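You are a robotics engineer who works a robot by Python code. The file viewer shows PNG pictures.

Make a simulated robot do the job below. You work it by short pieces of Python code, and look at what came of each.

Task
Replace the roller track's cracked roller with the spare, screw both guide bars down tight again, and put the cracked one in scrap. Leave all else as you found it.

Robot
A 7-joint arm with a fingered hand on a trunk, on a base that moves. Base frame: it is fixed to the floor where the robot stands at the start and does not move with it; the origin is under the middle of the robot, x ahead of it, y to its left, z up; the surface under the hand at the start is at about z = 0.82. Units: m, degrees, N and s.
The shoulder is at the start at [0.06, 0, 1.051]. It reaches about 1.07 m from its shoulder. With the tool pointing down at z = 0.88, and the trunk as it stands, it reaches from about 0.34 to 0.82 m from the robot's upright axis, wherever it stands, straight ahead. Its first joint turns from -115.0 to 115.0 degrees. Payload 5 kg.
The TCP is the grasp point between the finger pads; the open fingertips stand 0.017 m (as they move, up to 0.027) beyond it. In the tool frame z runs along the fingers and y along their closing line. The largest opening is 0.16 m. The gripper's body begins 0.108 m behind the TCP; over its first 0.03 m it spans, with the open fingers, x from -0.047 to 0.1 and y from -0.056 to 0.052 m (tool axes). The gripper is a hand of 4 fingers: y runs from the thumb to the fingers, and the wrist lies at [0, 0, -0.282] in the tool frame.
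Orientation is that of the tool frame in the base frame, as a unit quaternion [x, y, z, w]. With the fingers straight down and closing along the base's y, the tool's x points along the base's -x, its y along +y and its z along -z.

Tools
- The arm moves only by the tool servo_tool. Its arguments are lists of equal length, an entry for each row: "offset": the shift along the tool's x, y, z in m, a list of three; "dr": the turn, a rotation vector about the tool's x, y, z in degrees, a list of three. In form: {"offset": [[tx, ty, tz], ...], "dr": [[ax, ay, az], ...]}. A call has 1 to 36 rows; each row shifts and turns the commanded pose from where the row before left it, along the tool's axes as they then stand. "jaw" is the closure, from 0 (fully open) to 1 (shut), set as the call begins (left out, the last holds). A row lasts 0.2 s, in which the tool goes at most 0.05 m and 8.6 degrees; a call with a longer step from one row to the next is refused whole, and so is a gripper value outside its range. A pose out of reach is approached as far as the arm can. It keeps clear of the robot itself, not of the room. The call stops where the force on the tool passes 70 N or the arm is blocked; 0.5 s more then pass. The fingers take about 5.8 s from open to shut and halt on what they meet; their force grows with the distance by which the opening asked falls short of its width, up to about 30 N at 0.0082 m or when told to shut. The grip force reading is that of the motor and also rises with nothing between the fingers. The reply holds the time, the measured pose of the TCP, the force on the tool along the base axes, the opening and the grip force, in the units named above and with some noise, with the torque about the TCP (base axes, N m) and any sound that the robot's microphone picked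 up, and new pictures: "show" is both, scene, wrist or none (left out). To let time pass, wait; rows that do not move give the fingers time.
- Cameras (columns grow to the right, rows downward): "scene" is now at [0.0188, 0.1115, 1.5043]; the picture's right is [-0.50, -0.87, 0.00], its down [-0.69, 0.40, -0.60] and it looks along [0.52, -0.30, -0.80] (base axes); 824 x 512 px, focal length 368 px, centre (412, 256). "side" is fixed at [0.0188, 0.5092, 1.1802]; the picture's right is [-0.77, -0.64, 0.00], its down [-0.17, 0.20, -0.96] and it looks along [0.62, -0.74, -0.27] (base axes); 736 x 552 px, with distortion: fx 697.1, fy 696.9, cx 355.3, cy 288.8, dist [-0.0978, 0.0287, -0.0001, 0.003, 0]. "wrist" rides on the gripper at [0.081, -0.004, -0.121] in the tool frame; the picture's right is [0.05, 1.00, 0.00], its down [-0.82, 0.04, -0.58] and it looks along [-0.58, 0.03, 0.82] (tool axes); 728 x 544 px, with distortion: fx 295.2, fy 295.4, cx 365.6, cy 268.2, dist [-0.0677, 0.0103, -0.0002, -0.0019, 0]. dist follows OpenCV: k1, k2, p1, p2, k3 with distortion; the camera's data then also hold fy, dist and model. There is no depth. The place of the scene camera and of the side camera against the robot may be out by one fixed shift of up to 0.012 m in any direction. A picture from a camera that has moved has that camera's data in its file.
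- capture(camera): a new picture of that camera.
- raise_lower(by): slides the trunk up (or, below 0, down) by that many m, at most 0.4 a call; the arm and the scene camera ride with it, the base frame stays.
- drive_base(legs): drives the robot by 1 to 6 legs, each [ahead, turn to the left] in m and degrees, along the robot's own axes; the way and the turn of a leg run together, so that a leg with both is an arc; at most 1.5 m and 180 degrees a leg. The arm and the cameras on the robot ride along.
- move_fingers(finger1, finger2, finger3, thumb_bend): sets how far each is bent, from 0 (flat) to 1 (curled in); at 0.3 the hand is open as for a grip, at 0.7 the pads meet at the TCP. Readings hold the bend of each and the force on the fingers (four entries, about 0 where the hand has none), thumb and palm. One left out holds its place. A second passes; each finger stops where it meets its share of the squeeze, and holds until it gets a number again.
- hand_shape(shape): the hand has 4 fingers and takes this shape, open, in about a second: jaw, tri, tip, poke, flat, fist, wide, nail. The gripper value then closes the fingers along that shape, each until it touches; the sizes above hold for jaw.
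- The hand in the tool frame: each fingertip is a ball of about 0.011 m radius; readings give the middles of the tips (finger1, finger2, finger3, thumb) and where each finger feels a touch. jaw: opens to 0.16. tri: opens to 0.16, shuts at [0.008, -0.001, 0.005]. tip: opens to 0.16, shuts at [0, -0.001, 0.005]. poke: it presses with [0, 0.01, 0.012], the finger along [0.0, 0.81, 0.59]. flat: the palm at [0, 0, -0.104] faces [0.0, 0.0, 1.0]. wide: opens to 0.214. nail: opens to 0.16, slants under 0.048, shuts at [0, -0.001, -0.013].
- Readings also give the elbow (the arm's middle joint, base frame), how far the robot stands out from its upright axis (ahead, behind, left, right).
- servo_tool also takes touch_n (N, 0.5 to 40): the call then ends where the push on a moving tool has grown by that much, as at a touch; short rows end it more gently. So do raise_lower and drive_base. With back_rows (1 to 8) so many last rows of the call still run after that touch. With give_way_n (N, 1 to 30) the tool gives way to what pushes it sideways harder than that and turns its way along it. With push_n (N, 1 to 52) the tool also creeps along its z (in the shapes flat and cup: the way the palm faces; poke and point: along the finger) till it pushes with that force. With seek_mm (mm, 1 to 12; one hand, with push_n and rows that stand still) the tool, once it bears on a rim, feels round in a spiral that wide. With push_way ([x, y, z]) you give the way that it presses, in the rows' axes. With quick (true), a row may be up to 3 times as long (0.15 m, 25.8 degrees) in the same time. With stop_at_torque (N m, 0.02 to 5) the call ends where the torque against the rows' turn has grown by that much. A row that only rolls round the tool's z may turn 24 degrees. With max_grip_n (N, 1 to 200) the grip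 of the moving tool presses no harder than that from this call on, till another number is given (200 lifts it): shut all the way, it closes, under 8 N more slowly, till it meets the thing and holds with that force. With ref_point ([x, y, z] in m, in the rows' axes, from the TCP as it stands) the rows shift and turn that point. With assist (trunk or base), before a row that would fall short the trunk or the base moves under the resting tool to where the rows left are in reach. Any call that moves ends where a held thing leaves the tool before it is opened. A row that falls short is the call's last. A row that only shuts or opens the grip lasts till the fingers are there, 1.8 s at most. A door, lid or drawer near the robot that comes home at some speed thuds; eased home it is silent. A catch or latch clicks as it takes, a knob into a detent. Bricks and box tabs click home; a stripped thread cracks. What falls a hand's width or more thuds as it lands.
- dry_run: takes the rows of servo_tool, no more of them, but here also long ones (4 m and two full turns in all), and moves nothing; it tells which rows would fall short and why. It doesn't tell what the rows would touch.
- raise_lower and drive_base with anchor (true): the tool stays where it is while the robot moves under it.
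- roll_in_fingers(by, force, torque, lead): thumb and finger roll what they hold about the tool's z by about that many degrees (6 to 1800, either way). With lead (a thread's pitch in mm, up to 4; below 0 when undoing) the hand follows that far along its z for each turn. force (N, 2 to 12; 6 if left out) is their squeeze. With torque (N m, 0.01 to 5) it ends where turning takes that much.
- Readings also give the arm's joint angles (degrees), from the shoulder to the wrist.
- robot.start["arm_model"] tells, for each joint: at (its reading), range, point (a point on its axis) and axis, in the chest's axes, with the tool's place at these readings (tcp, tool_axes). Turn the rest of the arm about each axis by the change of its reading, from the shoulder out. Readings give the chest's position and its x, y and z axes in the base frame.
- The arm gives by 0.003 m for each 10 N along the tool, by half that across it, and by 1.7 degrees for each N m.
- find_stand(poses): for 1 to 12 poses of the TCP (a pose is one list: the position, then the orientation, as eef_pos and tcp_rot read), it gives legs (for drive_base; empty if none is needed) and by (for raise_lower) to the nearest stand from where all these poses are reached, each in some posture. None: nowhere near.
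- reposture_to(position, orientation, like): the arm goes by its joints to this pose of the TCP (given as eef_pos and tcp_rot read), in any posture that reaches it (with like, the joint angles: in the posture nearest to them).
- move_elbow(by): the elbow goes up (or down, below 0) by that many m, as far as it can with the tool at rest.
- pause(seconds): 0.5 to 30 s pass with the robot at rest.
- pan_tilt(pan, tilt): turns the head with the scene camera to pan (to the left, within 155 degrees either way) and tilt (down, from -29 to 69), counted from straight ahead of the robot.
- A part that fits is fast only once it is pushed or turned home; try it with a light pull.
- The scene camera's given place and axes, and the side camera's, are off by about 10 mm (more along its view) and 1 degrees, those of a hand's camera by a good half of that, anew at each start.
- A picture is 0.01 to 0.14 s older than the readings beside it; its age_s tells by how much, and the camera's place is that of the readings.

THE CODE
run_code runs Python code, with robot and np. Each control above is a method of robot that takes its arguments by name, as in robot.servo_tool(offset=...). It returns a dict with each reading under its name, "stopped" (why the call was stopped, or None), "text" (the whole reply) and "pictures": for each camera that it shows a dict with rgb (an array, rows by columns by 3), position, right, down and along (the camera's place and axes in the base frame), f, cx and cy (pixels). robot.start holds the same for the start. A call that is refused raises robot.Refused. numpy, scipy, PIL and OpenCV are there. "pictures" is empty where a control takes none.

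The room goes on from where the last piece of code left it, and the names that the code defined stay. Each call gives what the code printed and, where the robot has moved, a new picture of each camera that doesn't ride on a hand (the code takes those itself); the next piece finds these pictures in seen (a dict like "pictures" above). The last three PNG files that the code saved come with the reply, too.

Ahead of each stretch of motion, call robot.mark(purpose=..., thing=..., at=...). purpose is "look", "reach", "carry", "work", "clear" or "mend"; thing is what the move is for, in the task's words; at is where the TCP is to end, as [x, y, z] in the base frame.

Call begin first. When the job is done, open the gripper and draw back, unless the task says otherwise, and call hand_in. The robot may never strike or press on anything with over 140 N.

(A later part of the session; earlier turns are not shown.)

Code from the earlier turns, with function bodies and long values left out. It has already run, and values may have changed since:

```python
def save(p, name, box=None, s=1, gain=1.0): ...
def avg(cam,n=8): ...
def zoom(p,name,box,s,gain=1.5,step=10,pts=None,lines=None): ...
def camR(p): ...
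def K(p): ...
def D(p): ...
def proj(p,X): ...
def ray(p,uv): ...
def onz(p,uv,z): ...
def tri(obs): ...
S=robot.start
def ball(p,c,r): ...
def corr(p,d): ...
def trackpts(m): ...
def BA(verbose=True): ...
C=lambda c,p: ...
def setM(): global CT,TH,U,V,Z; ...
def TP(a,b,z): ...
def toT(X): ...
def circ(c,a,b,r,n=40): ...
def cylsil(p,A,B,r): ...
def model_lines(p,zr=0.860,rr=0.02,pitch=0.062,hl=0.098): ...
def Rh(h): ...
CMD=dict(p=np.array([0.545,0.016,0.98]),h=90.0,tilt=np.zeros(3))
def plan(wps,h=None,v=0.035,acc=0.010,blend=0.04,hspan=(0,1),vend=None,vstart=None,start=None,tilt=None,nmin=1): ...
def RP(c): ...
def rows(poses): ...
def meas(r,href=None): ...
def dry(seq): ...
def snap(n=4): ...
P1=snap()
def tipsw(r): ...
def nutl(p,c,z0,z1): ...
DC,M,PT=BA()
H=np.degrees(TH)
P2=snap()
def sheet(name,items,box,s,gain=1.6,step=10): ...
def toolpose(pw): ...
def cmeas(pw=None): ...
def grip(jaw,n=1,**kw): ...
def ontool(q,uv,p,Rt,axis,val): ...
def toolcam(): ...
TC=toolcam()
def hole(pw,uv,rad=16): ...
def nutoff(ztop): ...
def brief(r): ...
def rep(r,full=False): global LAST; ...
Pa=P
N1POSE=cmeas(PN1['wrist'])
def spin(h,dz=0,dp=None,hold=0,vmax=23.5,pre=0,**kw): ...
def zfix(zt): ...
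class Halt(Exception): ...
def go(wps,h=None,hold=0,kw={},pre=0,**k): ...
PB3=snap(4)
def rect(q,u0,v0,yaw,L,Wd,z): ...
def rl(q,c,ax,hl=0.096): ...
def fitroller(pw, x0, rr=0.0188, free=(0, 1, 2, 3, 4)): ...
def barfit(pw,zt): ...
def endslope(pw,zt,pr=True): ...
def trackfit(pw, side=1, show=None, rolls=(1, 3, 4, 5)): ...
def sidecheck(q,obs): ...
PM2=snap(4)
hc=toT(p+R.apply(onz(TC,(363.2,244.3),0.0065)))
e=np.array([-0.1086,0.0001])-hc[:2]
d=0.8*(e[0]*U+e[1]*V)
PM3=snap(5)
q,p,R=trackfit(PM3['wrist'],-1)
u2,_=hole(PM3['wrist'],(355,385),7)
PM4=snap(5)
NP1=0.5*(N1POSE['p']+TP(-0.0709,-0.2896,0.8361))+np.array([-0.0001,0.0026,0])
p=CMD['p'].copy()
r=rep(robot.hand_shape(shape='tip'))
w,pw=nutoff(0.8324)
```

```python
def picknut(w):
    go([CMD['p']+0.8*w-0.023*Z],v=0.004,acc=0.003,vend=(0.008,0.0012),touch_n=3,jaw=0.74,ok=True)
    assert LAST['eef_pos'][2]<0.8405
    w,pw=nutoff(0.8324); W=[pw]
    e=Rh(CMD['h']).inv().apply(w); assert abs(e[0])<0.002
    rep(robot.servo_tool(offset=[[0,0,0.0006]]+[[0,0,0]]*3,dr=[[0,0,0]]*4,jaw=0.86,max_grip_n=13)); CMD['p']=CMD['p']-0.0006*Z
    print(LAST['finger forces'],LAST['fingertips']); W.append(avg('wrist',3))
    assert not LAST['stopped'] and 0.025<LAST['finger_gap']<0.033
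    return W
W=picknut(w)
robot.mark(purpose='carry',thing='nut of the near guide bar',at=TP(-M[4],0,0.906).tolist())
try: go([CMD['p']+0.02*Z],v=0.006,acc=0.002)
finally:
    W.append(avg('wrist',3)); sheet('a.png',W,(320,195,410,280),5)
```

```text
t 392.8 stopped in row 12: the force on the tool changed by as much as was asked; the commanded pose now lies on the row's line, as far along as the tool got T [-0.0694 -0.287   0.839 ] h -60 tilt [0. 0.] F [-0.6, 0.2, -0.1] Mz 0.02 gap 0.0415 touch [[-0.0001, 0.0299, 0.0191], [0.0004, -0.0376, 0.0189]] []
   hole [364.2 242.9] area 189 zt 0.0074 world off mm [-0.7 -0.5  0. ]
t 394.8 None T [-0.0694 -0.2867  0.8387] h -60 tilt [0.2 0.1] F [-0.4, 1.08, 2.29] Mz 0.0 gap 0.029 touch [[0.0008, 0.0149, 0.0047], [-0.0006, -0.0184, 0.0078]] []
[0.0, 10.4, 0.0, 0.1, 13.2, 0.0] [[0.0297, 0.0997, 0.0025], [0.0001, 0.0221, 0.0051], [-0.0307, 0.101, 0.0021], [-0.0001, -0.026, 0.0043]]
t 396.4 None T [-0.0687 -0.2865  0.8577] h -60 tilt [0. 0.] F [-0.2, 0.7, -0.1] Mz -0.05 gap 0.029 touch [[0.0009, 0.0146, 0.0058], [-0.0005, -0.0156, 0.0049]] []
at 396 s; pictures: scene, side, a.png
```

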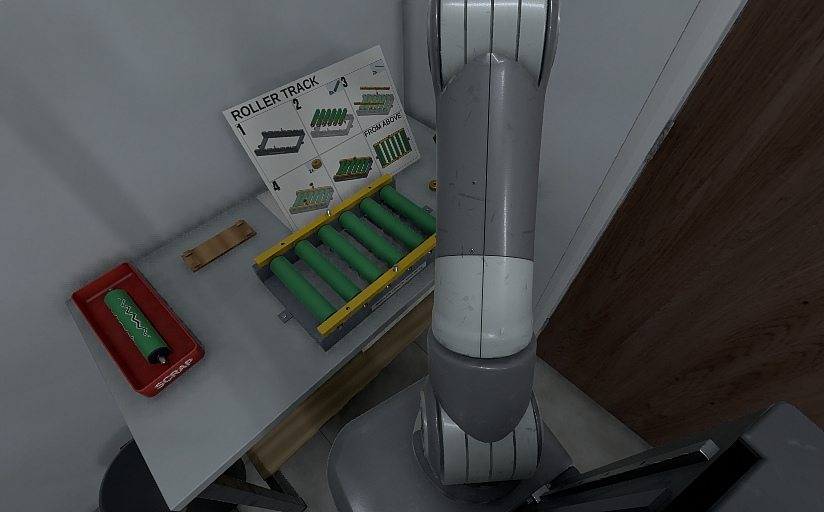

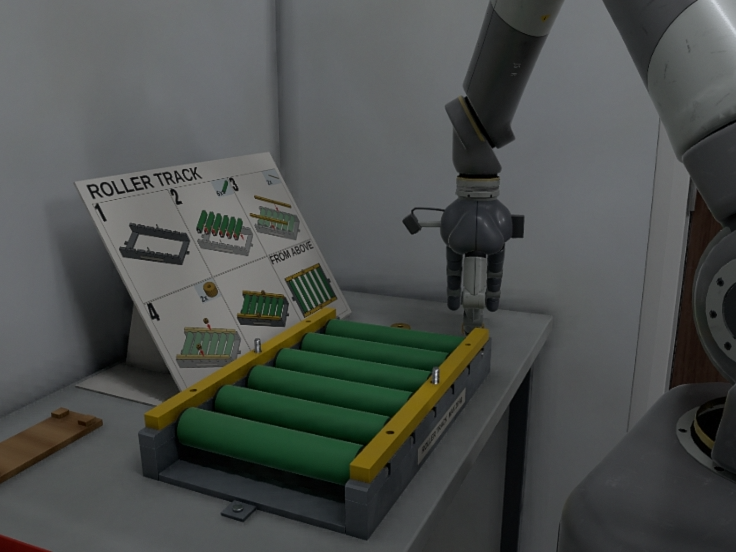

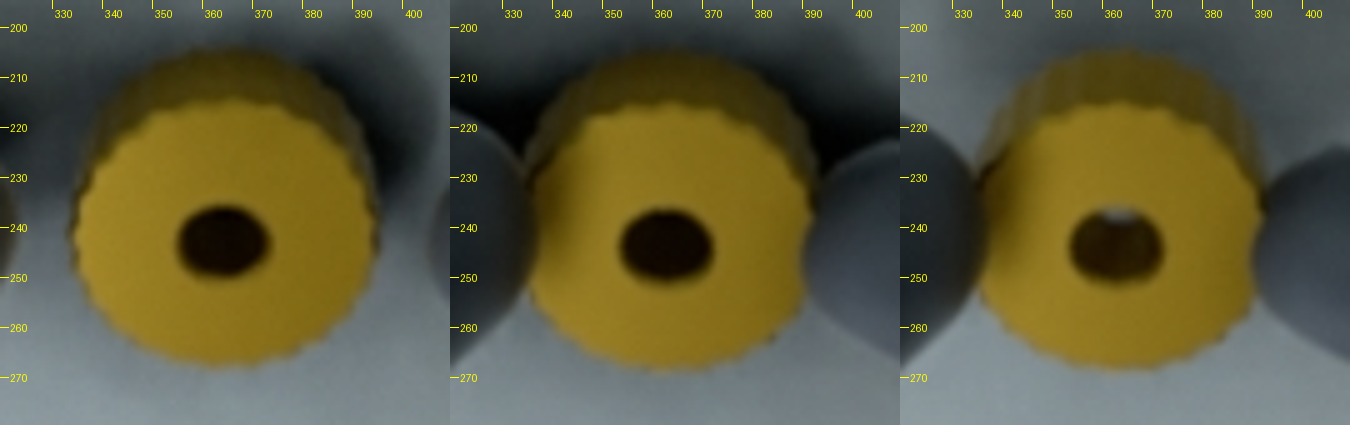

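```python
a=onz(TC,(363,244),0.0058); T=TP(-0.1104,0.0008,0.9145)-Rh(H).apply(a)
p=CMD['p'].copy()
go([[p[0],p[1],0.945],[T[0],T[1],0.945],T],H,v=0.028,acc=0.005,blend=[0.03,0.02],hspan=(0.18,0.92))
PO1=snap(6)
for P,uv in ((P1,(363.6,213.6)),(P2,(364.3,245.3))):
    q,p,R=trackfit(P['wrist'],-1); print('stud',toT(onz(q,uv,0.8963)))
q,p,R=trackfit(PO1['wrist'],-1); u1,_=hole(PO1['wrist'],(363,244)); print(u1,'nut',toT(p+R.apply(onz(TC,u1,0.0058))))
q=C('side',PO1['side'])
sheet('a.png',[q,(q,nutl(q,PT['ns'],0.9005,0.9145))],(405,335,465,392),11)
zoom(PO1['wrist'],'b.png',(300,175,430,285),6,1.8)
```

```text
t 400.9 None T [-0.1103  0.0001  0.9198] h 15 tilt [0.2 0.3] F [0.5, -1.0, -0.5] Mz -0.01 gap 0.0276 touch [[0.0016, 0.0161, 0.0062], [-0.0009, -0.0158, 0.0048]] []
   fit dU,dV,dZ mm [ 2.  -0.8 -0.5] yaw -0.01 n 187 rms 0.71
stud [-0.1082 -0.0005  0.8963]
   fit dU,dV,dZ mm [ 0.8 -0.5  0.9] yaw 0.01 n 126 rms 0.64
stud [-0.1084 -0.0016  0.8963]
   fit dU,dV,dZ mm [ 1.1 -0.8 -1.2] yaw 0.02 n 173 rms 0.83
[365.0886 243.9343] nut [-0.108  -0.0022  0.9142]
at 401 s; pictures: scene, side, a.png, b.png
```

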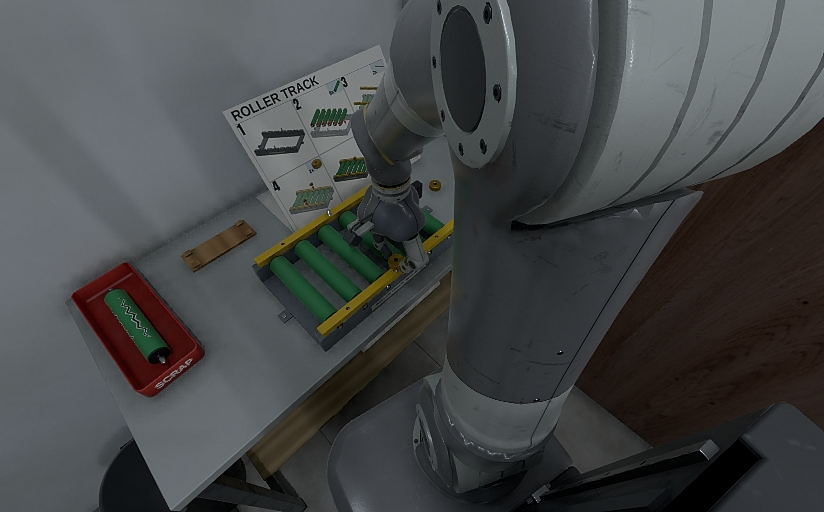

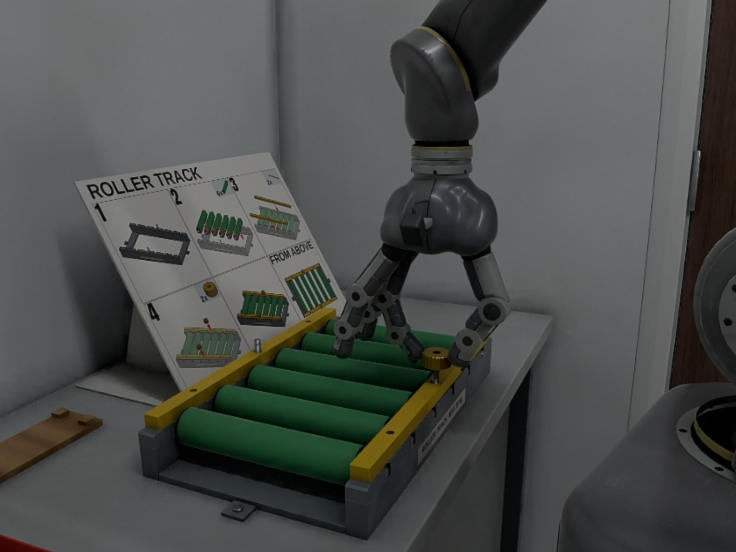

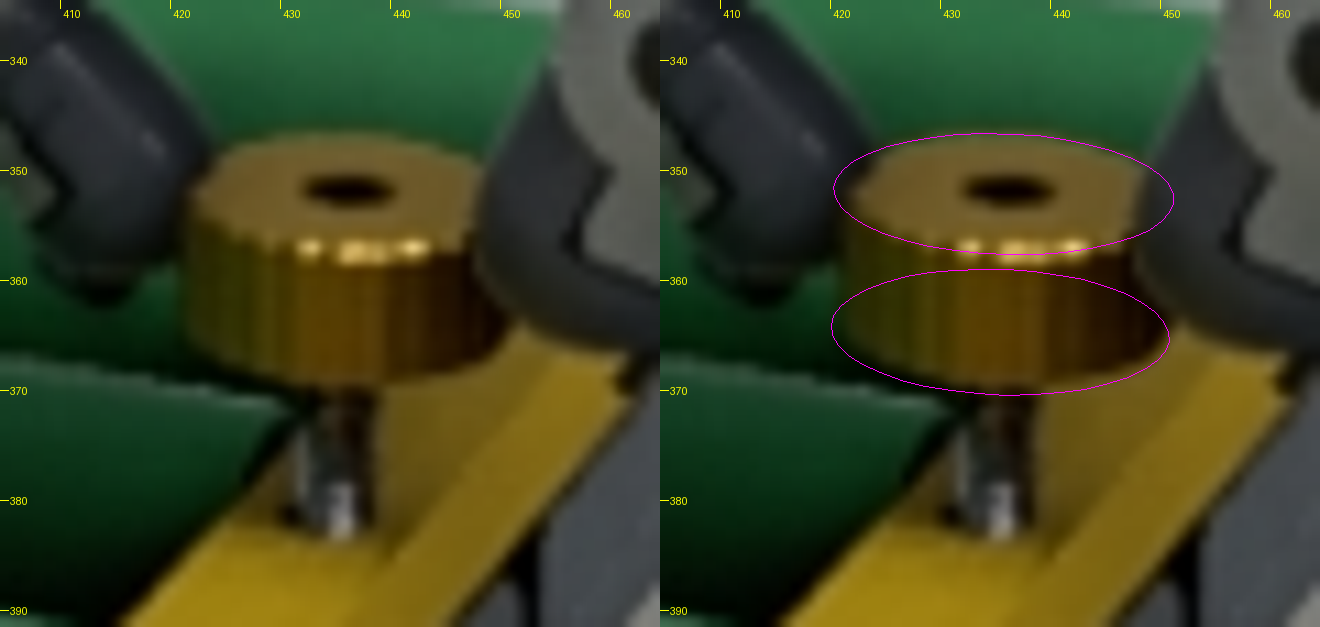

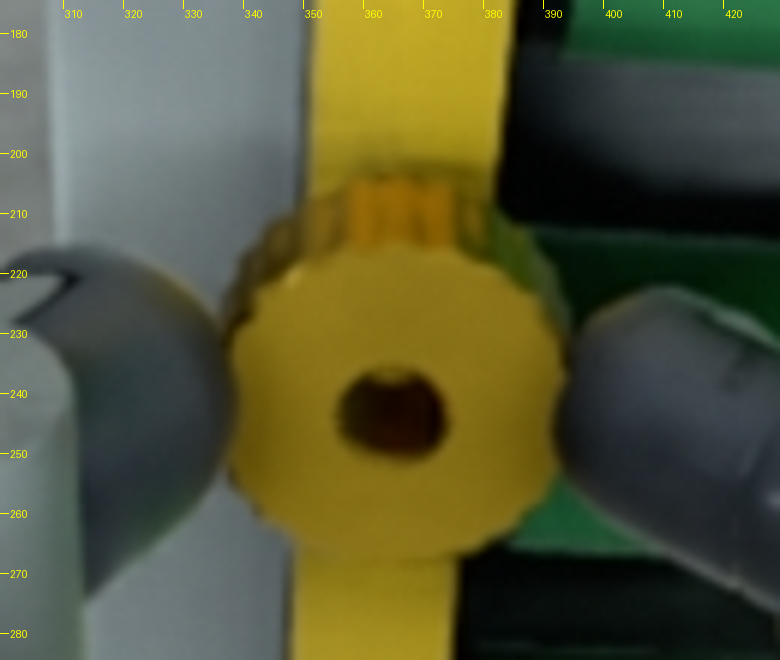

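```python
d=0.001*V
go([CMD['p']+d-0.0015*Z,CMD['p']+d-0.017*Z],blend=0.0007,v=0.0012,acc=0.002,touch_n=2.5,ok=True)
PO2=snap(4); q=C('side',PO2['side'])
sheet('a.png',[Pa['side'],PO2['side']],(405,340,465,392),11)
zoom(PO2['wrist'],'b.png',(300,185,430,285),6,1.8)
```

```text
t 404.1 stopped in row 14: the force on the tool changed by as much as was asked; the commanded pose now lies on the row's line, as far along as the tool got T [-0.1113  0.0019  0.9061] h 15 tilt [0.3 0.2] F [-0.3, -1.3, 1.4] Mz 0.0 gap 0.0274 touch [[0.0003, 0.0165, 0.0058], [-0.001, -0.015, 0.0042]] []
at 404 s; pictures: scene, side, a.png, b.png
```

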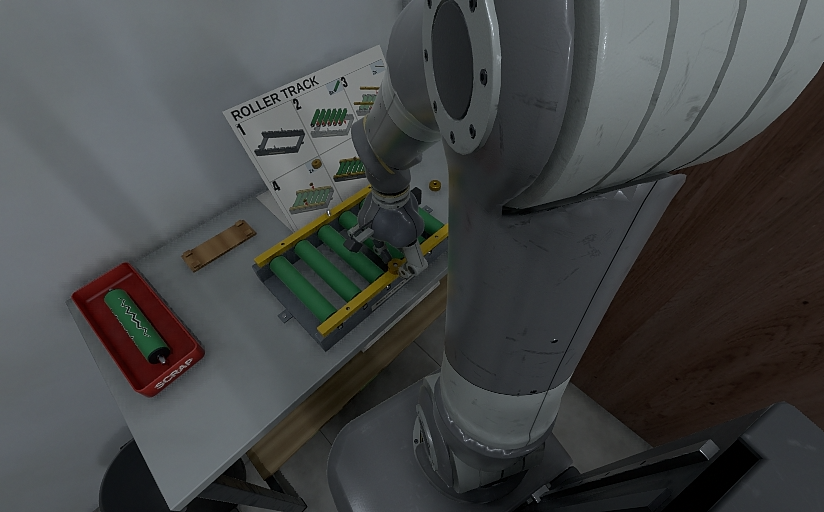

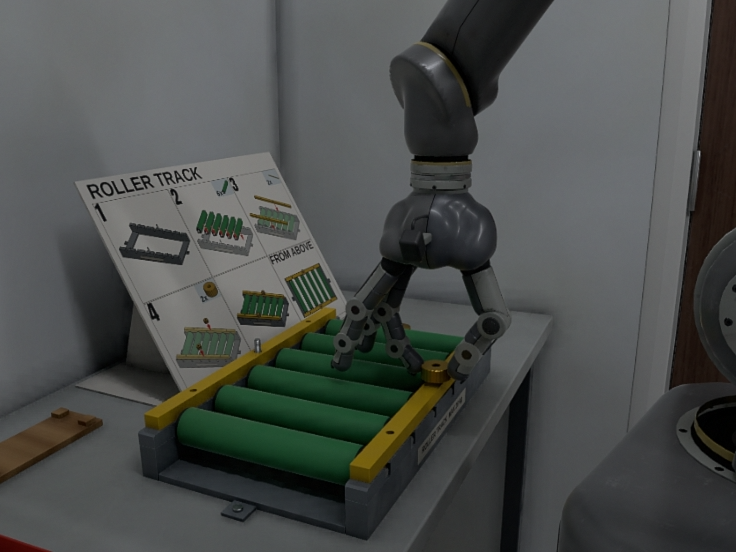

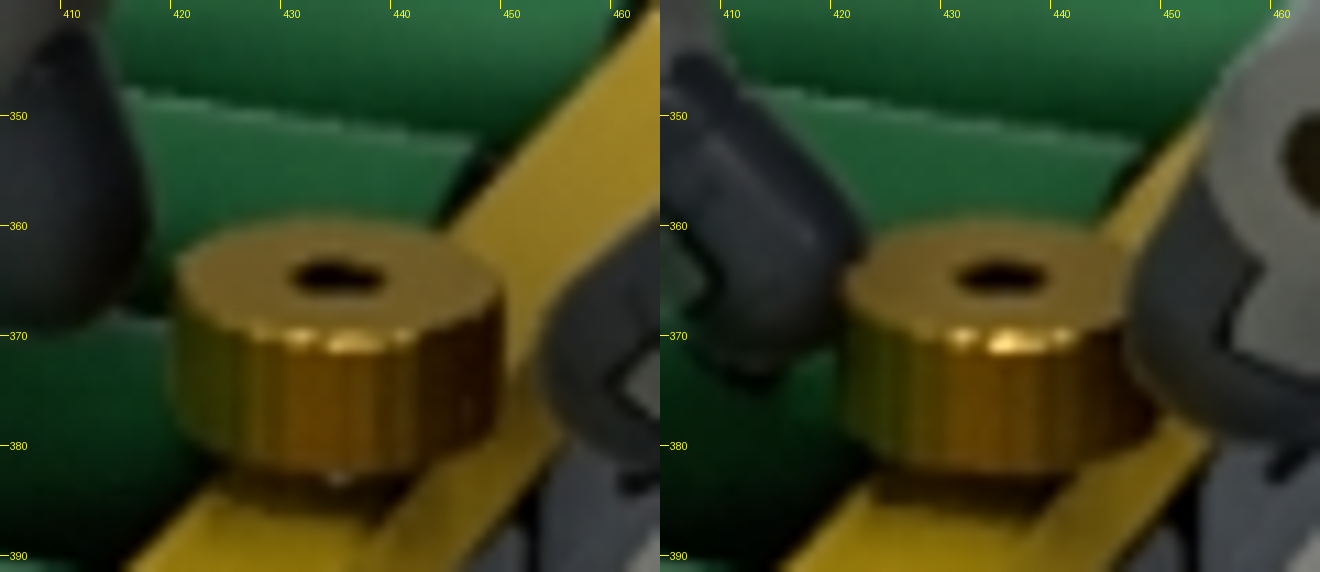

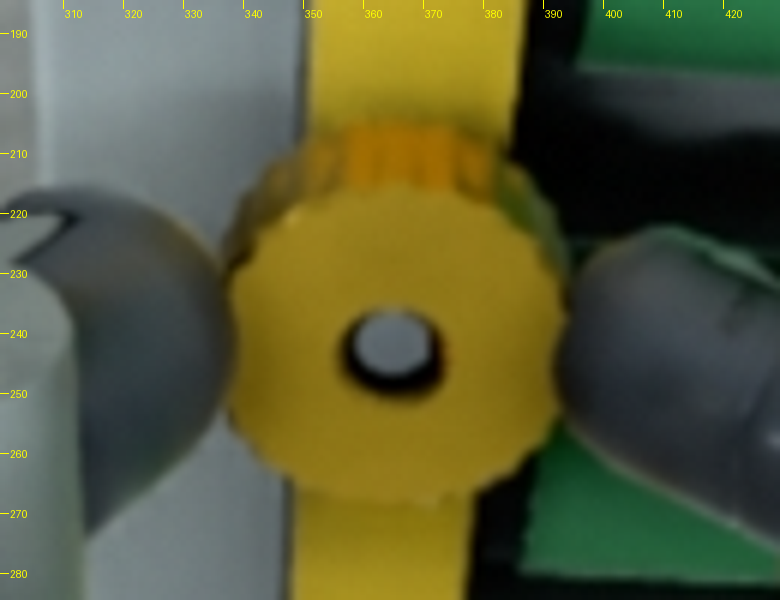

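```python
robot.mark(purpose='work',thing='nut of the near guide bar',at=TP(-M[4],0,0.897).tolist())
a=onz(TC,(365.1,243.9),0.0058); a[2]=0
spin(-170,dz=-0.0011,dp=0.8*(Rh(CMD['h']).apply(a)-Rh(-170).apply(a)),vmax=15,stop_at_torque=0.15); turned=185
assert not LAST['stopped']
PS=[avg('side',3)]; W=[avg('wrist',2)]
spin(130,dz=zfix(0.9048),pre=1,jaw=0.74,max_grip_n=10); assert not LAST['stopped']
w,pw=nutoff(0.9004-turned/360*0.00125)
spin(-170,dz=-0.0012,dp=0.6*np.clip(w,-.003,.003),pre=1,jaw=0.86,stop_at_torque=0.15); turned+=300
PS.append(avg('side',3)); W.append(avg('wrist',2)); q=C('side',PS[0])
sheet('a.png',[(P,nutl(q,PT['ns'],0.8864,0.9004)) for P in [PO2['side']]+PS],(415,350,456,392),11)
sheet('b.png',[PO2['wrist']]+W,(330,200,400,280),6)
```

```text
t 407.2 None T [-0.1097  0.0012  0.9061] h -170 tilt [0.1 0.2] F [-1.0, -2.6, 3.0] Mz 0.02 gap 0.0272 touch [[0.001, 0.016, 0.0063], [-0.0009, -0.0153, 0.0053]] []
t 412.1 None T [-0.1086  0.0024  0.9049] h 130 tilt [0.2 0.2] F [0.1, 0.0, 1.0] Mz -0.01 gap 0.0416 touch [] []
   hole [365.7 241. ] area 202 zt 0.0050 world off mm [-1.7 -0.6  0. ]
t 416.6 None T [-0.1104  0.0015  0.9028] h -170 tilt [0.3 0.2] F [-0.2, 2.7, -0.2] Mz 0.02 gap 0.0272 touch [[0.0008, 0.0151, 0.0061], [-0.0001, -0.0162, 0.0041]] []
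at 417 s; pictures: scene, side, a.png, b.png
```

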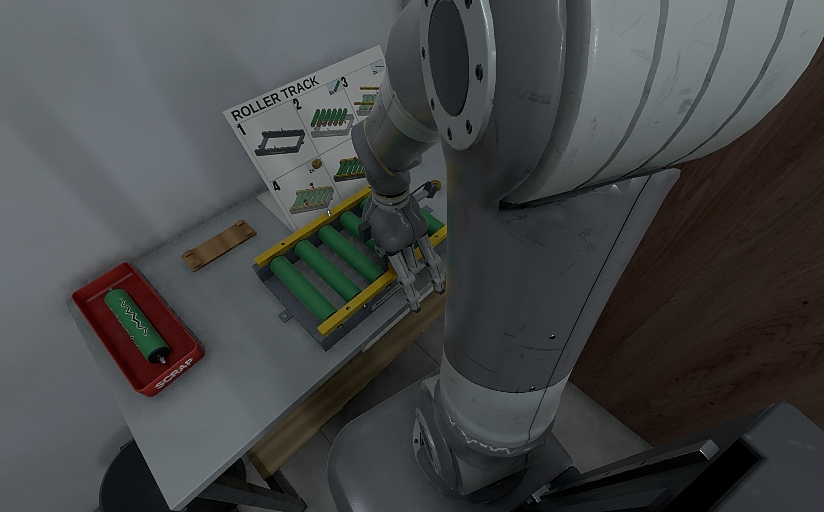

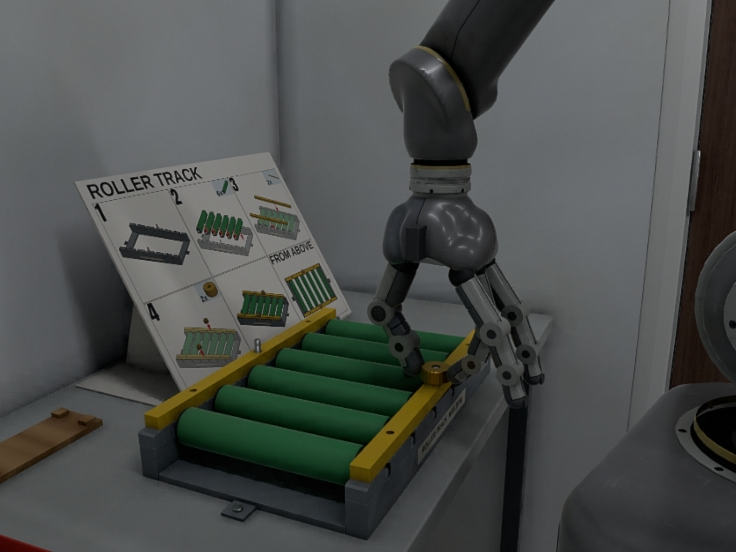

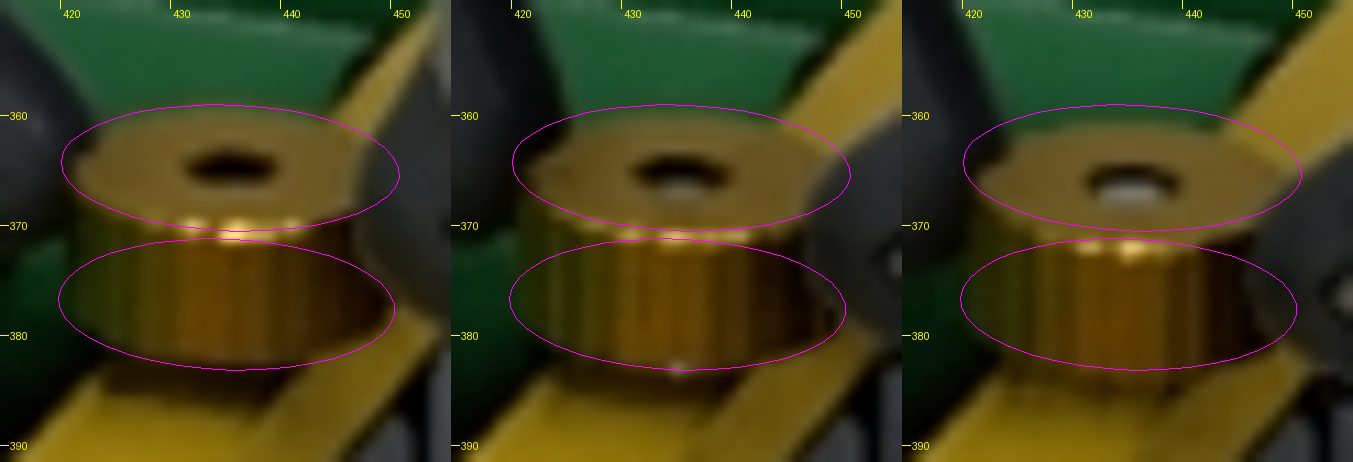

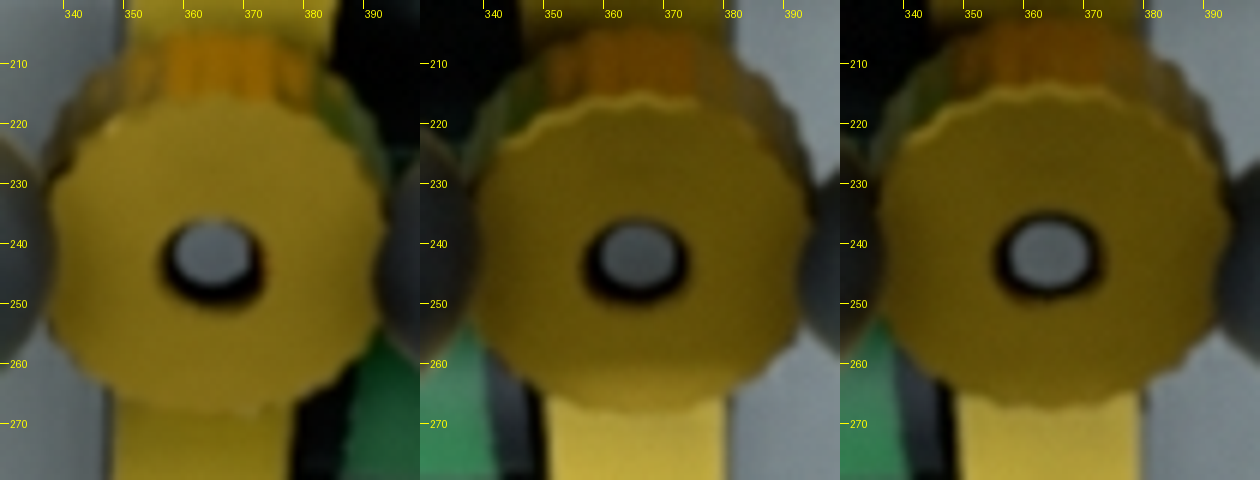

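```python
PS=[];W=[]
for i in range(3):
    spin(130,dz=0.7*zfix(0.9037),pre=1,jaw=0.74); assert not LAST['stopped']
    w,pw=nutoff(0.9004-turned/360*0.00125)
    spin(-170,dz=float(np.clip(0.9033-LAST['eef_pos'][2],-0.0006,0.0004)),dp=0.6*np.clip(w,-.003,.003),pre=1,jaw=0.86,stop_at_torque=0.15,vmax=23.5 if i<2 else 16); turned+=130-CMD['h']
    PS.append(avg('side',3)); W.append(avg('wrist',2))
    if LAST['stopped']: break
print(turned)
sheet('a.png',[(P,nutl(q,PT['ns'],0.8814,0.8954)) for P in PS[-2:]+[P1['side']]],(415,350,456,392),11)
sheet('b.png',W,(330,200,400,280),6)
```

```text
t 421.0 None T [-0.1108  0.0023  0.9042] h 130 tilt [0.2 0.1] F [-0.4, -0.3, 0.8] Mz 0.01 gap 0.0416 touch [] []
   hole [364.  244.6] area 206 zt 0.0046 world off mm [0.2 0.1 0. ]
t 425.4 None T [-0.1108  0.0008  0.9004] h -170 tilt [0.1 0.5] F [-3.6, 1.7, 0.0] Mz 0.0 gap 0.0275 touch [[-0.0004, 0.0147, 0.0065], [0.0003, -0.0162, 0.0045]] []
t 429.9 None T [-0.1104  0.0018  0.9051] h 130 tilt [ 0.2 -0.2] F [0.4, 0.5, -0.1] Mz 0.03 gap 0.0438 touch [] []
   hole [364.7 240.1] area 202 zt 0.0077 world off mm [-0.6 -0.2  0. ]
t 434.4 None T [-0.1117  0.0011  0.9045] h -170 tilt [ 0.1 -0.1] F [-0.8, 0.0, 0.5] Mz 0.03 gap 0.0283 touch [[-0.0001, 0.0149, 0.0069], [-0.0002, -0.0159, 0.0081]] []
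t 439.0 None T [-0.1121  0.0005  0.9043] h 130 tilt [0.2 0.1] F [0.0, 0.4, 0.3] Mz 0.01 gap 0.0415 touch [] []
   hole [366.9 241.4] area 210 zt 0.0084 world off mm [-0.5  1.4  0. ]
t 444.4 None T [-0.1103  0.0011  0.905 ] h -170 tilt [0.2 0. ] F [-0.6, 0.3, 0.0] Mz 0.06 gap 0.0274 touch [[-0.0005, 0.0153, 0.0083], [0.0, -0.0157, 0.0085]] []
1385.0
at 444 s; pictures: scene, side, a.png, b.png
```

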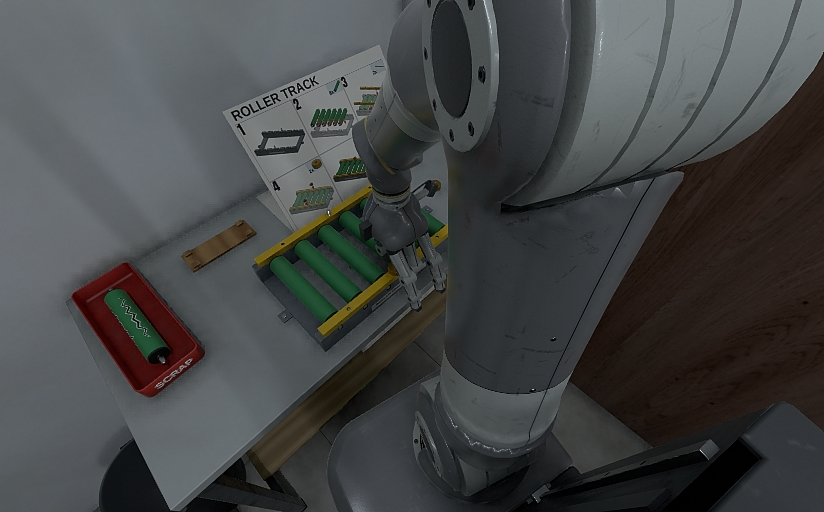

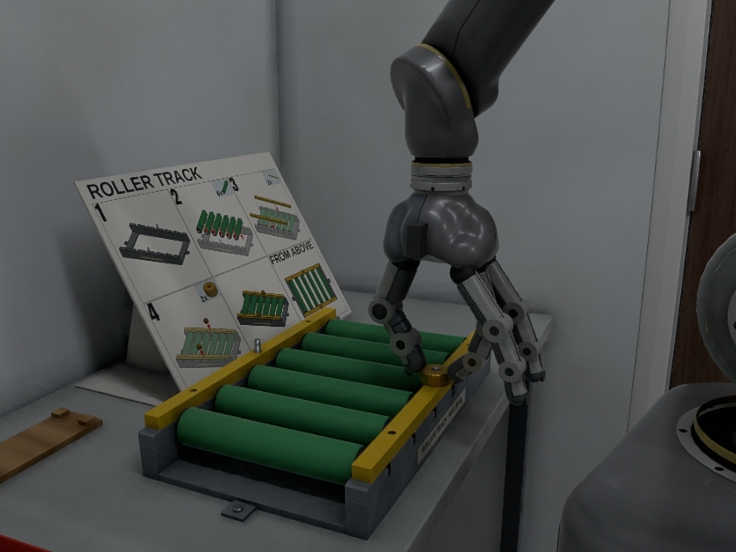

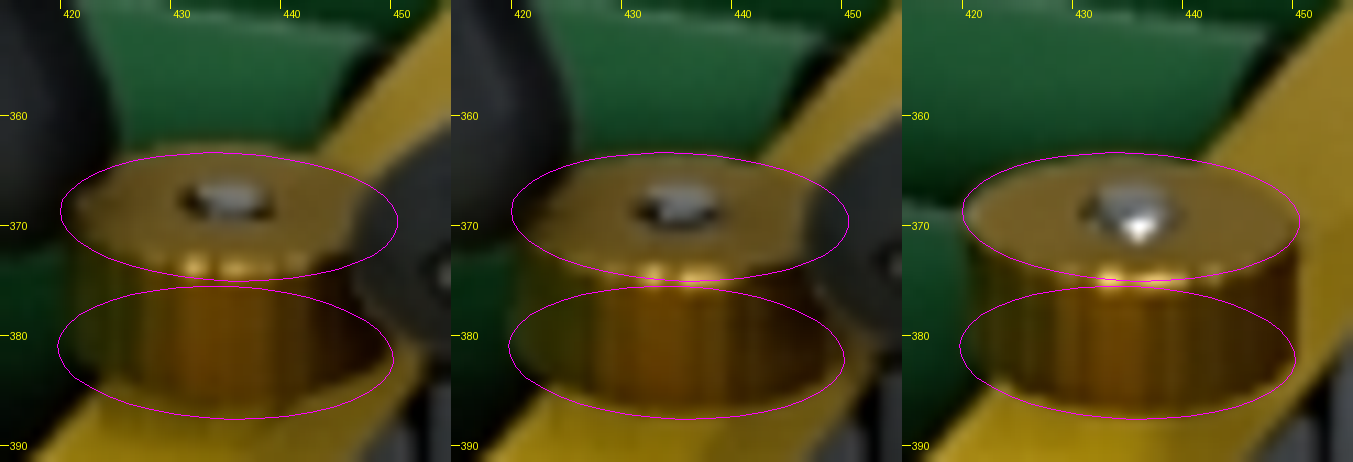

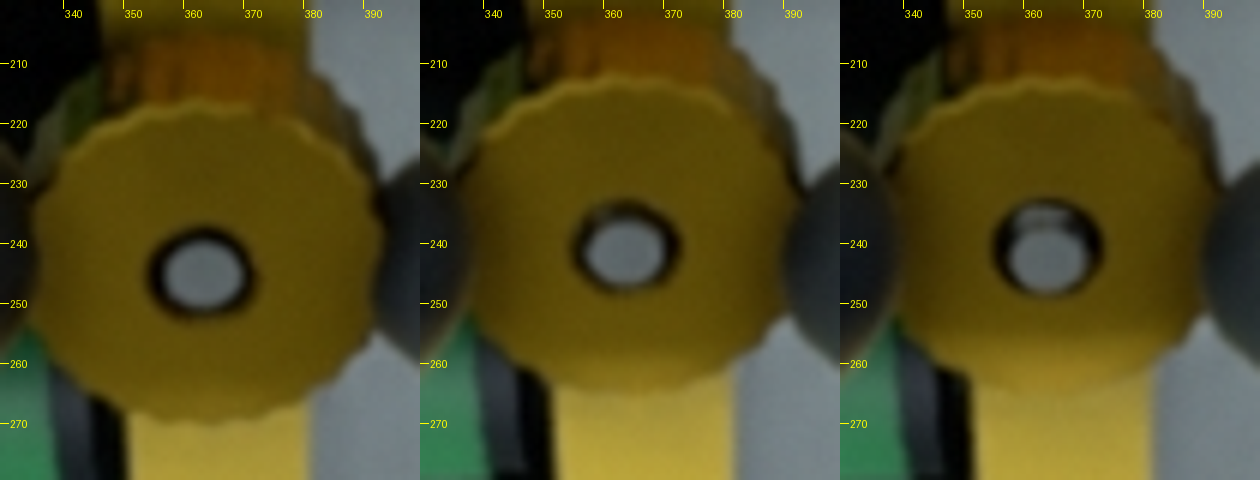

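```python
spin(-128,dz=zfix(0.8978),pre=1,jaw=0.74); assert not LAST['stopped']
w,pw=nutoff(0.8955); W=[pw]
spin(-188,dz=-0.0002,dp=0.6*np.clip(w,-.002,.002),pre=1,jaw=0.86,max_grip_n=15,stop_at_torque=0.15,vmax=2.5); turned+=-128-CMD['h']
print(turned,LAST['text'])
W.append(avg('wrist',2)); sheet('b.png',W,(320,200,410,285),7)
```

```text
t 447.0 None T [-0.1108  0.0014  0.8989] h -128 tilt [0.1 0.2] F [-0.2, 0.0, 0.7] Mz 0.01 gap 0.0421 touch [] []
   hole [365.8 246.5] area 246 zt 0.0035 world off mm [-1.  -0.3  0. ]
t 453.3 None T [-0.1113  0.001   0.8985] h -188 tilt [0.2 0.2] F [0.1, -0.2, 1.4] Mz 0.03 gap 0.0275 touch [[0.0009, 0.0153, 0.0057], [-0.0012, -0.0154, 0.0039]] []
1445.0 t: 453.3
eef_pos: [0.3941, -0.0726, 0.8985]
tcp_rot: [-0.657, 0.754, 0.002, 0.0]
wrist_force: [0.1, -0.2, 1.4]
moment: [0.03, 0.03, 0.03]
finger_gap: 0.0275
grasp_force: 14.4
shape: tip
bend: [0.27, 0.64, 0.26, 0.63]
finger forces: [0.0, 12.5, 0.1, 0.1, 12.7, 0.0]
fingertips: [[0.0297, 0.0942, 0.006], [0.0002, 0.0233, 0.0057], [-0.0299, 0.0948, 0.0044], [-0.0005, -0.0252, 0.0039]]
touch: [-, [0.0009, 0.0153, 0.0057], -, [-0.0012, -0.0154, 0.0039]]
joint angles: [6.9, 0.7, -5.5, 135.8, -13.1, 50.8, 161.9]
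elbow: [0.1042, -0.0079, 1.4391]
joints allow a turn about the tool's z of: [10.0, -330.0]
trunk travel left (down, up): [-0.661, 0.329]
robot x, y, heading: [0.0032, 0.0025, -0.0]
stands out: [0.476, 0.302, 0.345, 0.345]
chest position: [-0.0003, -0.0004, 1.0523]
chest axes: [[1.0, 0.0, -0.0001], [0.0, 1.0, -0.0001], [0.0001, 0.0001, 1.0]]
head pan, tilt: [-29.8, 52.8]
at 453 s; pictures: scene, side, b.png
```

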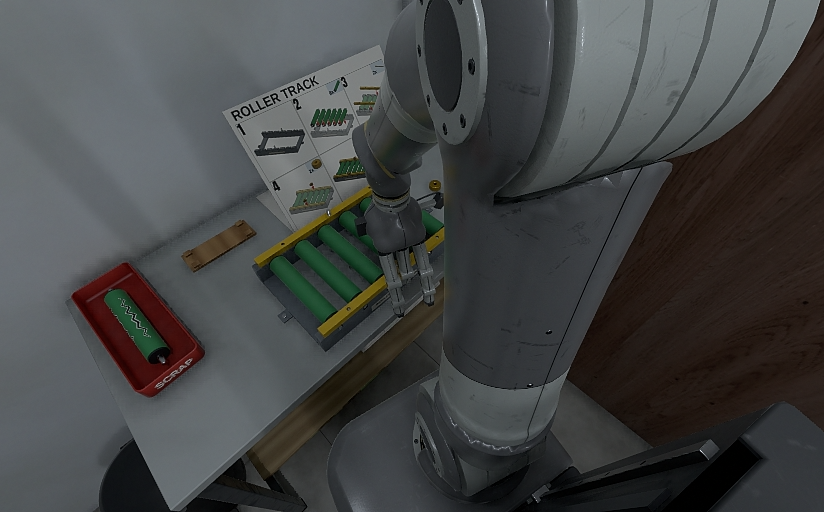

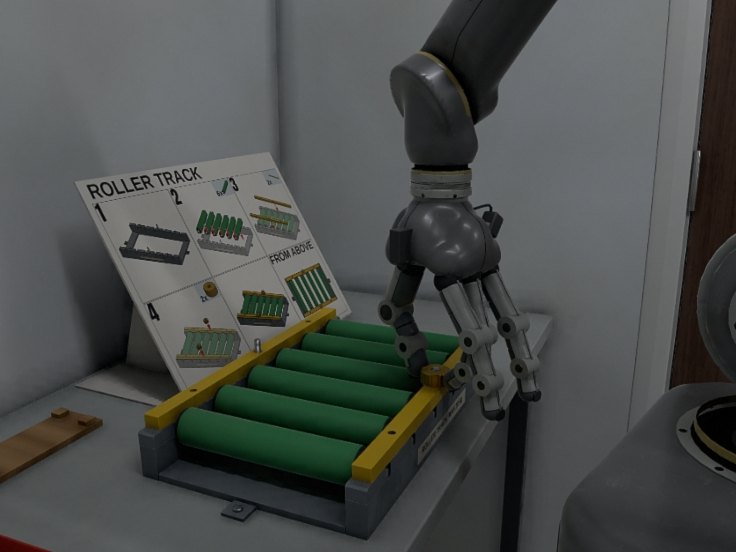

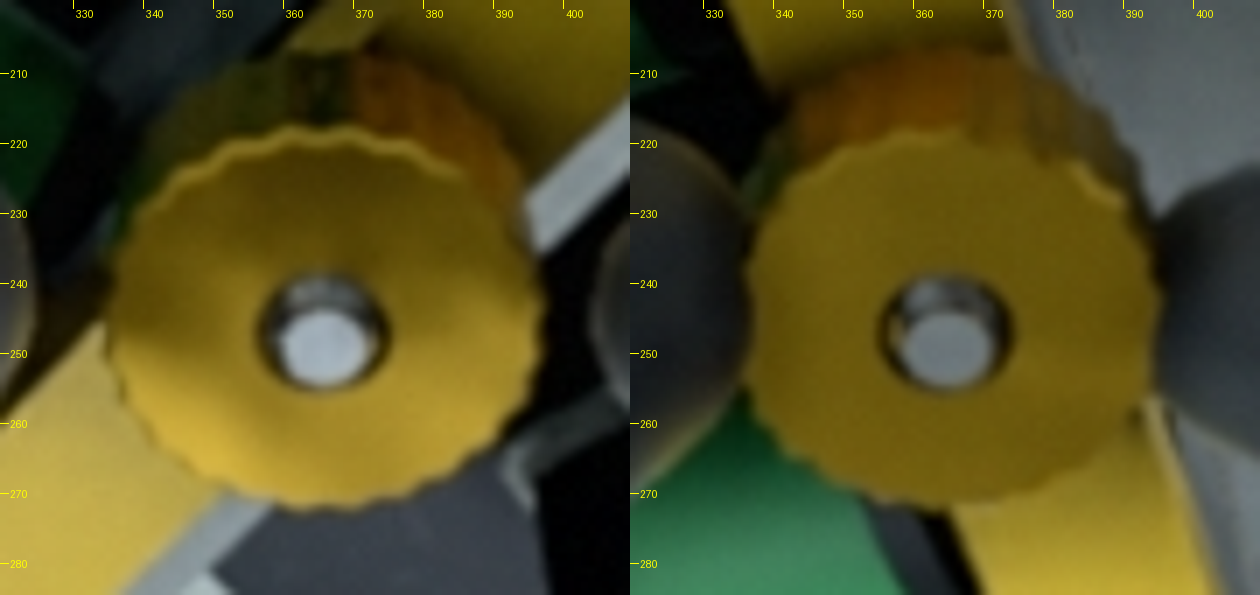

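```python
spin(-126,dz=zfix(0.8978),pre=1,jaw=0.74); assert not LAST['stopped']
w,pw=nutoff(0.8954); W=[pw]
spin(-188,dz=-0.0002,dp=0.6*np.clip(w,-.002,.002),pre=1,jaw=0.86,max_grip_n=15,stop_at_torque=0.15,vmax=2.5); turned+=-126-CMD['h']
print(turned,LAST['text'])
W.append(avg('wrist',2)); sheet('b.png',W,(320,200,410,285),7)
sheet('a.png',[(P,nutl(q,PT['ns'],0.8814,0.8954)) for P in [avg('side',4),P1['side']]],(415,350,456,392),14)
```

```text
t 455.6 None T [-0.1117 -0.      0.8967] h -126 tilt [-0.1  0.1] F [0.0, 0.2, 0.4] Mz 0.0 gap 0.0415 touch [[-0.0078, -0.038, 0.019]] []
   hole [361.8 247.2] area 248 zt 0.0015 world off mm [0.8 0.9 0. ]
t 463.4 stopped in row 25: the torque grew by the amount asked; the commanded pose is now the measured one T [-0.1099  0.0009  0.896 ] h -181 tilt [-0.1  0.4] F [1.3, 0.3, -0.1] Mz 0.14 gap 0.0278 touch [[0.001, 0.016, 0.0061], [-0.001, -0.0151, 0.0043]] []
1500.458957863925 t: 463.4
eef_pos: [0.3955, -0.0723, 0.896]
tcp_rot: [-0.698, 0.716, 0.002, -0.003]
wrist_force: [1.3, 0.3, -0.1]
moment: [-0.02, 0.02, 0.14]
finger_gap: 0.0278
grasp_force: 15.5
shape: tip
bend: [0.27, 0.64, 0.27, 0.63]
finger forces: [0.0, 12.8, 0.0, 0.0, 13.5, 0.0]
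fingertips: [[0.03, 0.0941, 0.0046], [-0.0003, 0.024, 0.006], [-0.0297, 0.0945, 0.0042], [-0.0003, -0.0246, 0.0039]]
touch: [-, [0.001, 0.016, 0.0061], -, [-0.001, -0.0151, 0.0043]]
joint angles: [6.5, 1.1, -5.6, 135.7, -13.5, 50.9, 156.1]
elbow: [0.1074, -0.0124, 1.4381]
joints allow a turn about the tool's z of: [10.0, -320.0]
trunk travel left (down, up): [-0.661, 0.329]
robot x, y, heading: [0.0032, 0.0025, -0.0]
stands out: [0.476, 0.302, 0.345, 0.345]
chest position: [-0.0005, -0.0004, 1.0523]
chest axes: [[1.0, 0.0, 0.0001], [0.0, 1.0, -0.0001], [-0.0001, 0.0001, 1.0]]
head pan, tilt: [-29.8, 52.8]
stopped in row 25: the torque grew by the amount asked; the commanded pose is now the measured one
at 463 s; pictures: scene, side, b.png, a.png
```

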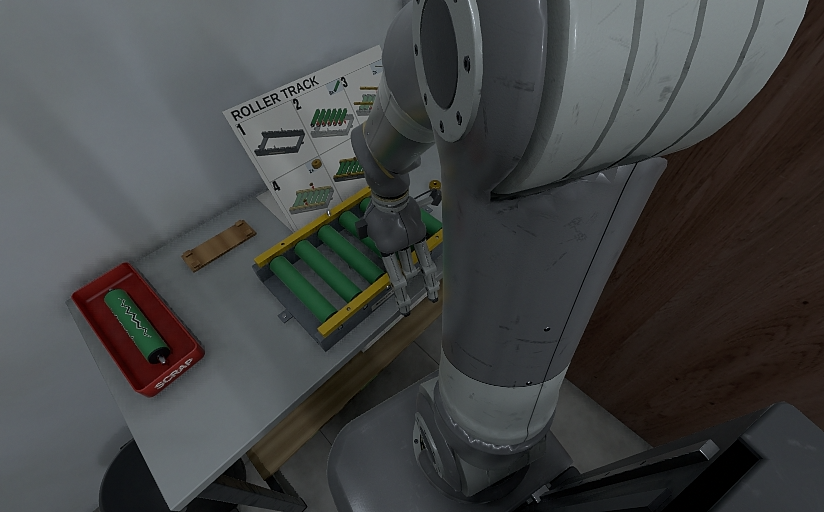

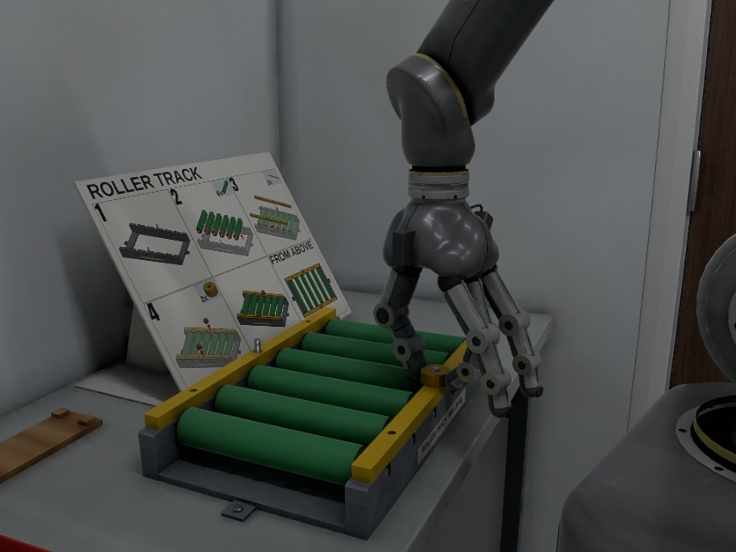

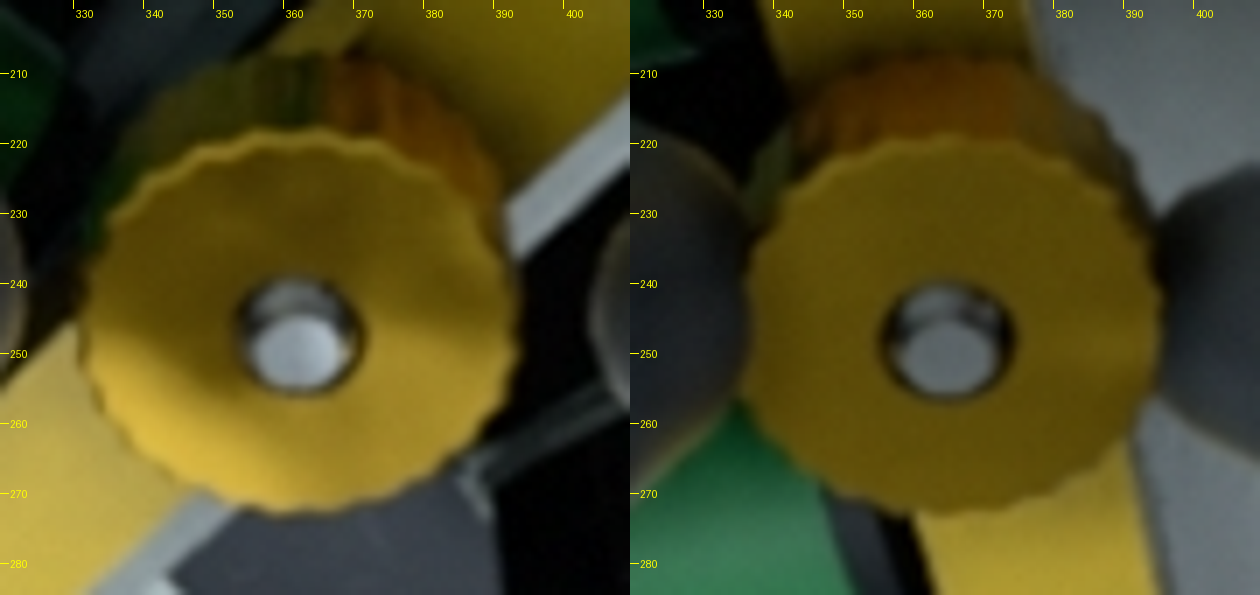

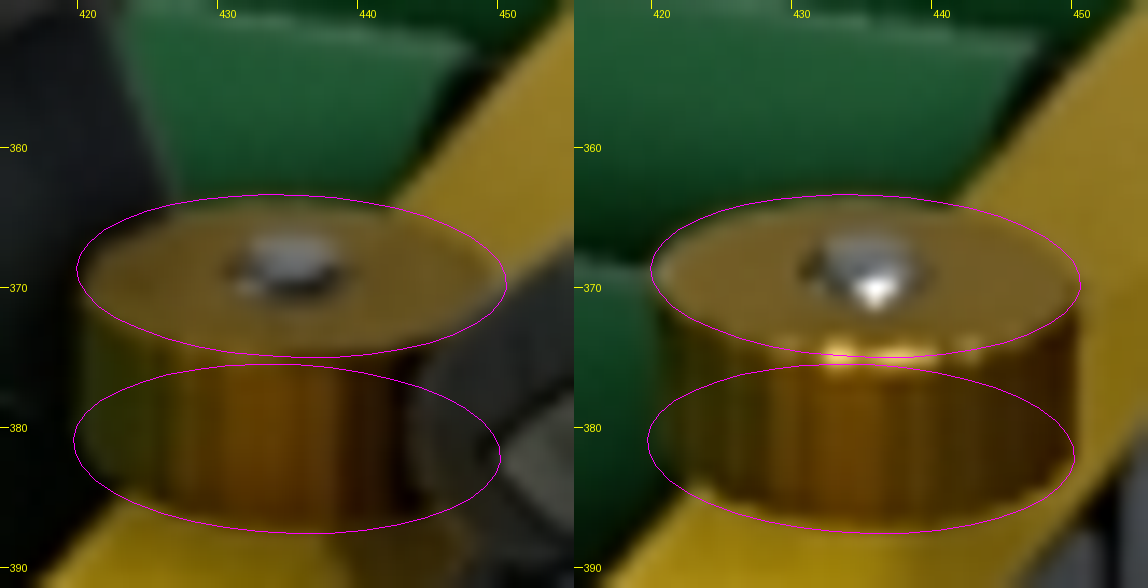

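```python
CMD.update(meas(LAST))
def snug(limit=0.35,n=6,step=1.5):
    for i in range(n):
        r=robot.servo_tool(offset=[[0,0,0]],dr=[[0,0,step]]); CMD['h']-=step; rep(r)
        print('    h %.2f'%meas(r)['h'],[x for x in r['text'].split('\n') if not any(x.startswith(k) for k in list(S)+['joints allow'])])
        if r['stopped'] or r['moment'][2]>limit: break
snug()
W.append(avg('wrist',2)); sheet('b.png',W[-2:],(320,200,410,285),7)
```

```text
t 463.9 None T [-0.1098  0.0009  0.8959] h -183 tilt [-0.1  0.6] F [-0.2, -0.1, 0.5] Mz 0.19 gap 0.0278 touch [[0.0005, 0.0157, 0.0056], [-0.0009, -0.0151, 0.0036]] []
    h -182.76 []
t 464.3 None T [-0.1098  0.001   0.8959] h -184 tilt [-0.1  0.6] F [-0.7, -1.0, 0.8] Mz 0.17 gap 0.0278 touch [[0.0002, 0.0161, 0.0064], [-0.0015, -0.0157, 0.0042]] []
    h -184.05 []
t 464.7 None T [-0.11    0.0007  0.8959] h -186 tilt [-0.   0.7] F [1.0, 1.6, 0.6] Mz 0.17 gap 0.0278 touch [[-0.0002, 0.0154, 0.0058], [0.0, -0.0153, 0.0044]] []
    h -185.75 []
t 465.1 None T [-0.1101  0.0009  0.896 ] h -187 tilt [-0.2  0.7] F [2.3, 0.2, -0.1] Mz 0.16 gap 0.0277 touch [[-0.0004, 0.0153, 0.0058], [-0.0001, -0.0163, 0.004]] []
    h -187.06 []
t 465.5 None T [-0.1099  0.0009  0.8959] h -189 tilt [-0.2  0.7] F [1.0, 0.1, 0.6] Mz 0.23 gap 0.0277 touch [[-0.0002, 0.016, 0.0058], [-0.0005, -0.0146, 0.0045]] []
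    h -188.76 []
t 465.9 None T [-0.1099  0.0013  0.8959] h -190 tilt [-0.   0.7] F [3.3, -0.7, 0.4] Mz 0.21 gap 0.0277 touch [[-0.0005, 0.0152, 0.0062], [0.0009, -0.017, 0.0041]] []
    h -190.39 []
at 466 s; pictures: scene, side, b.png
```

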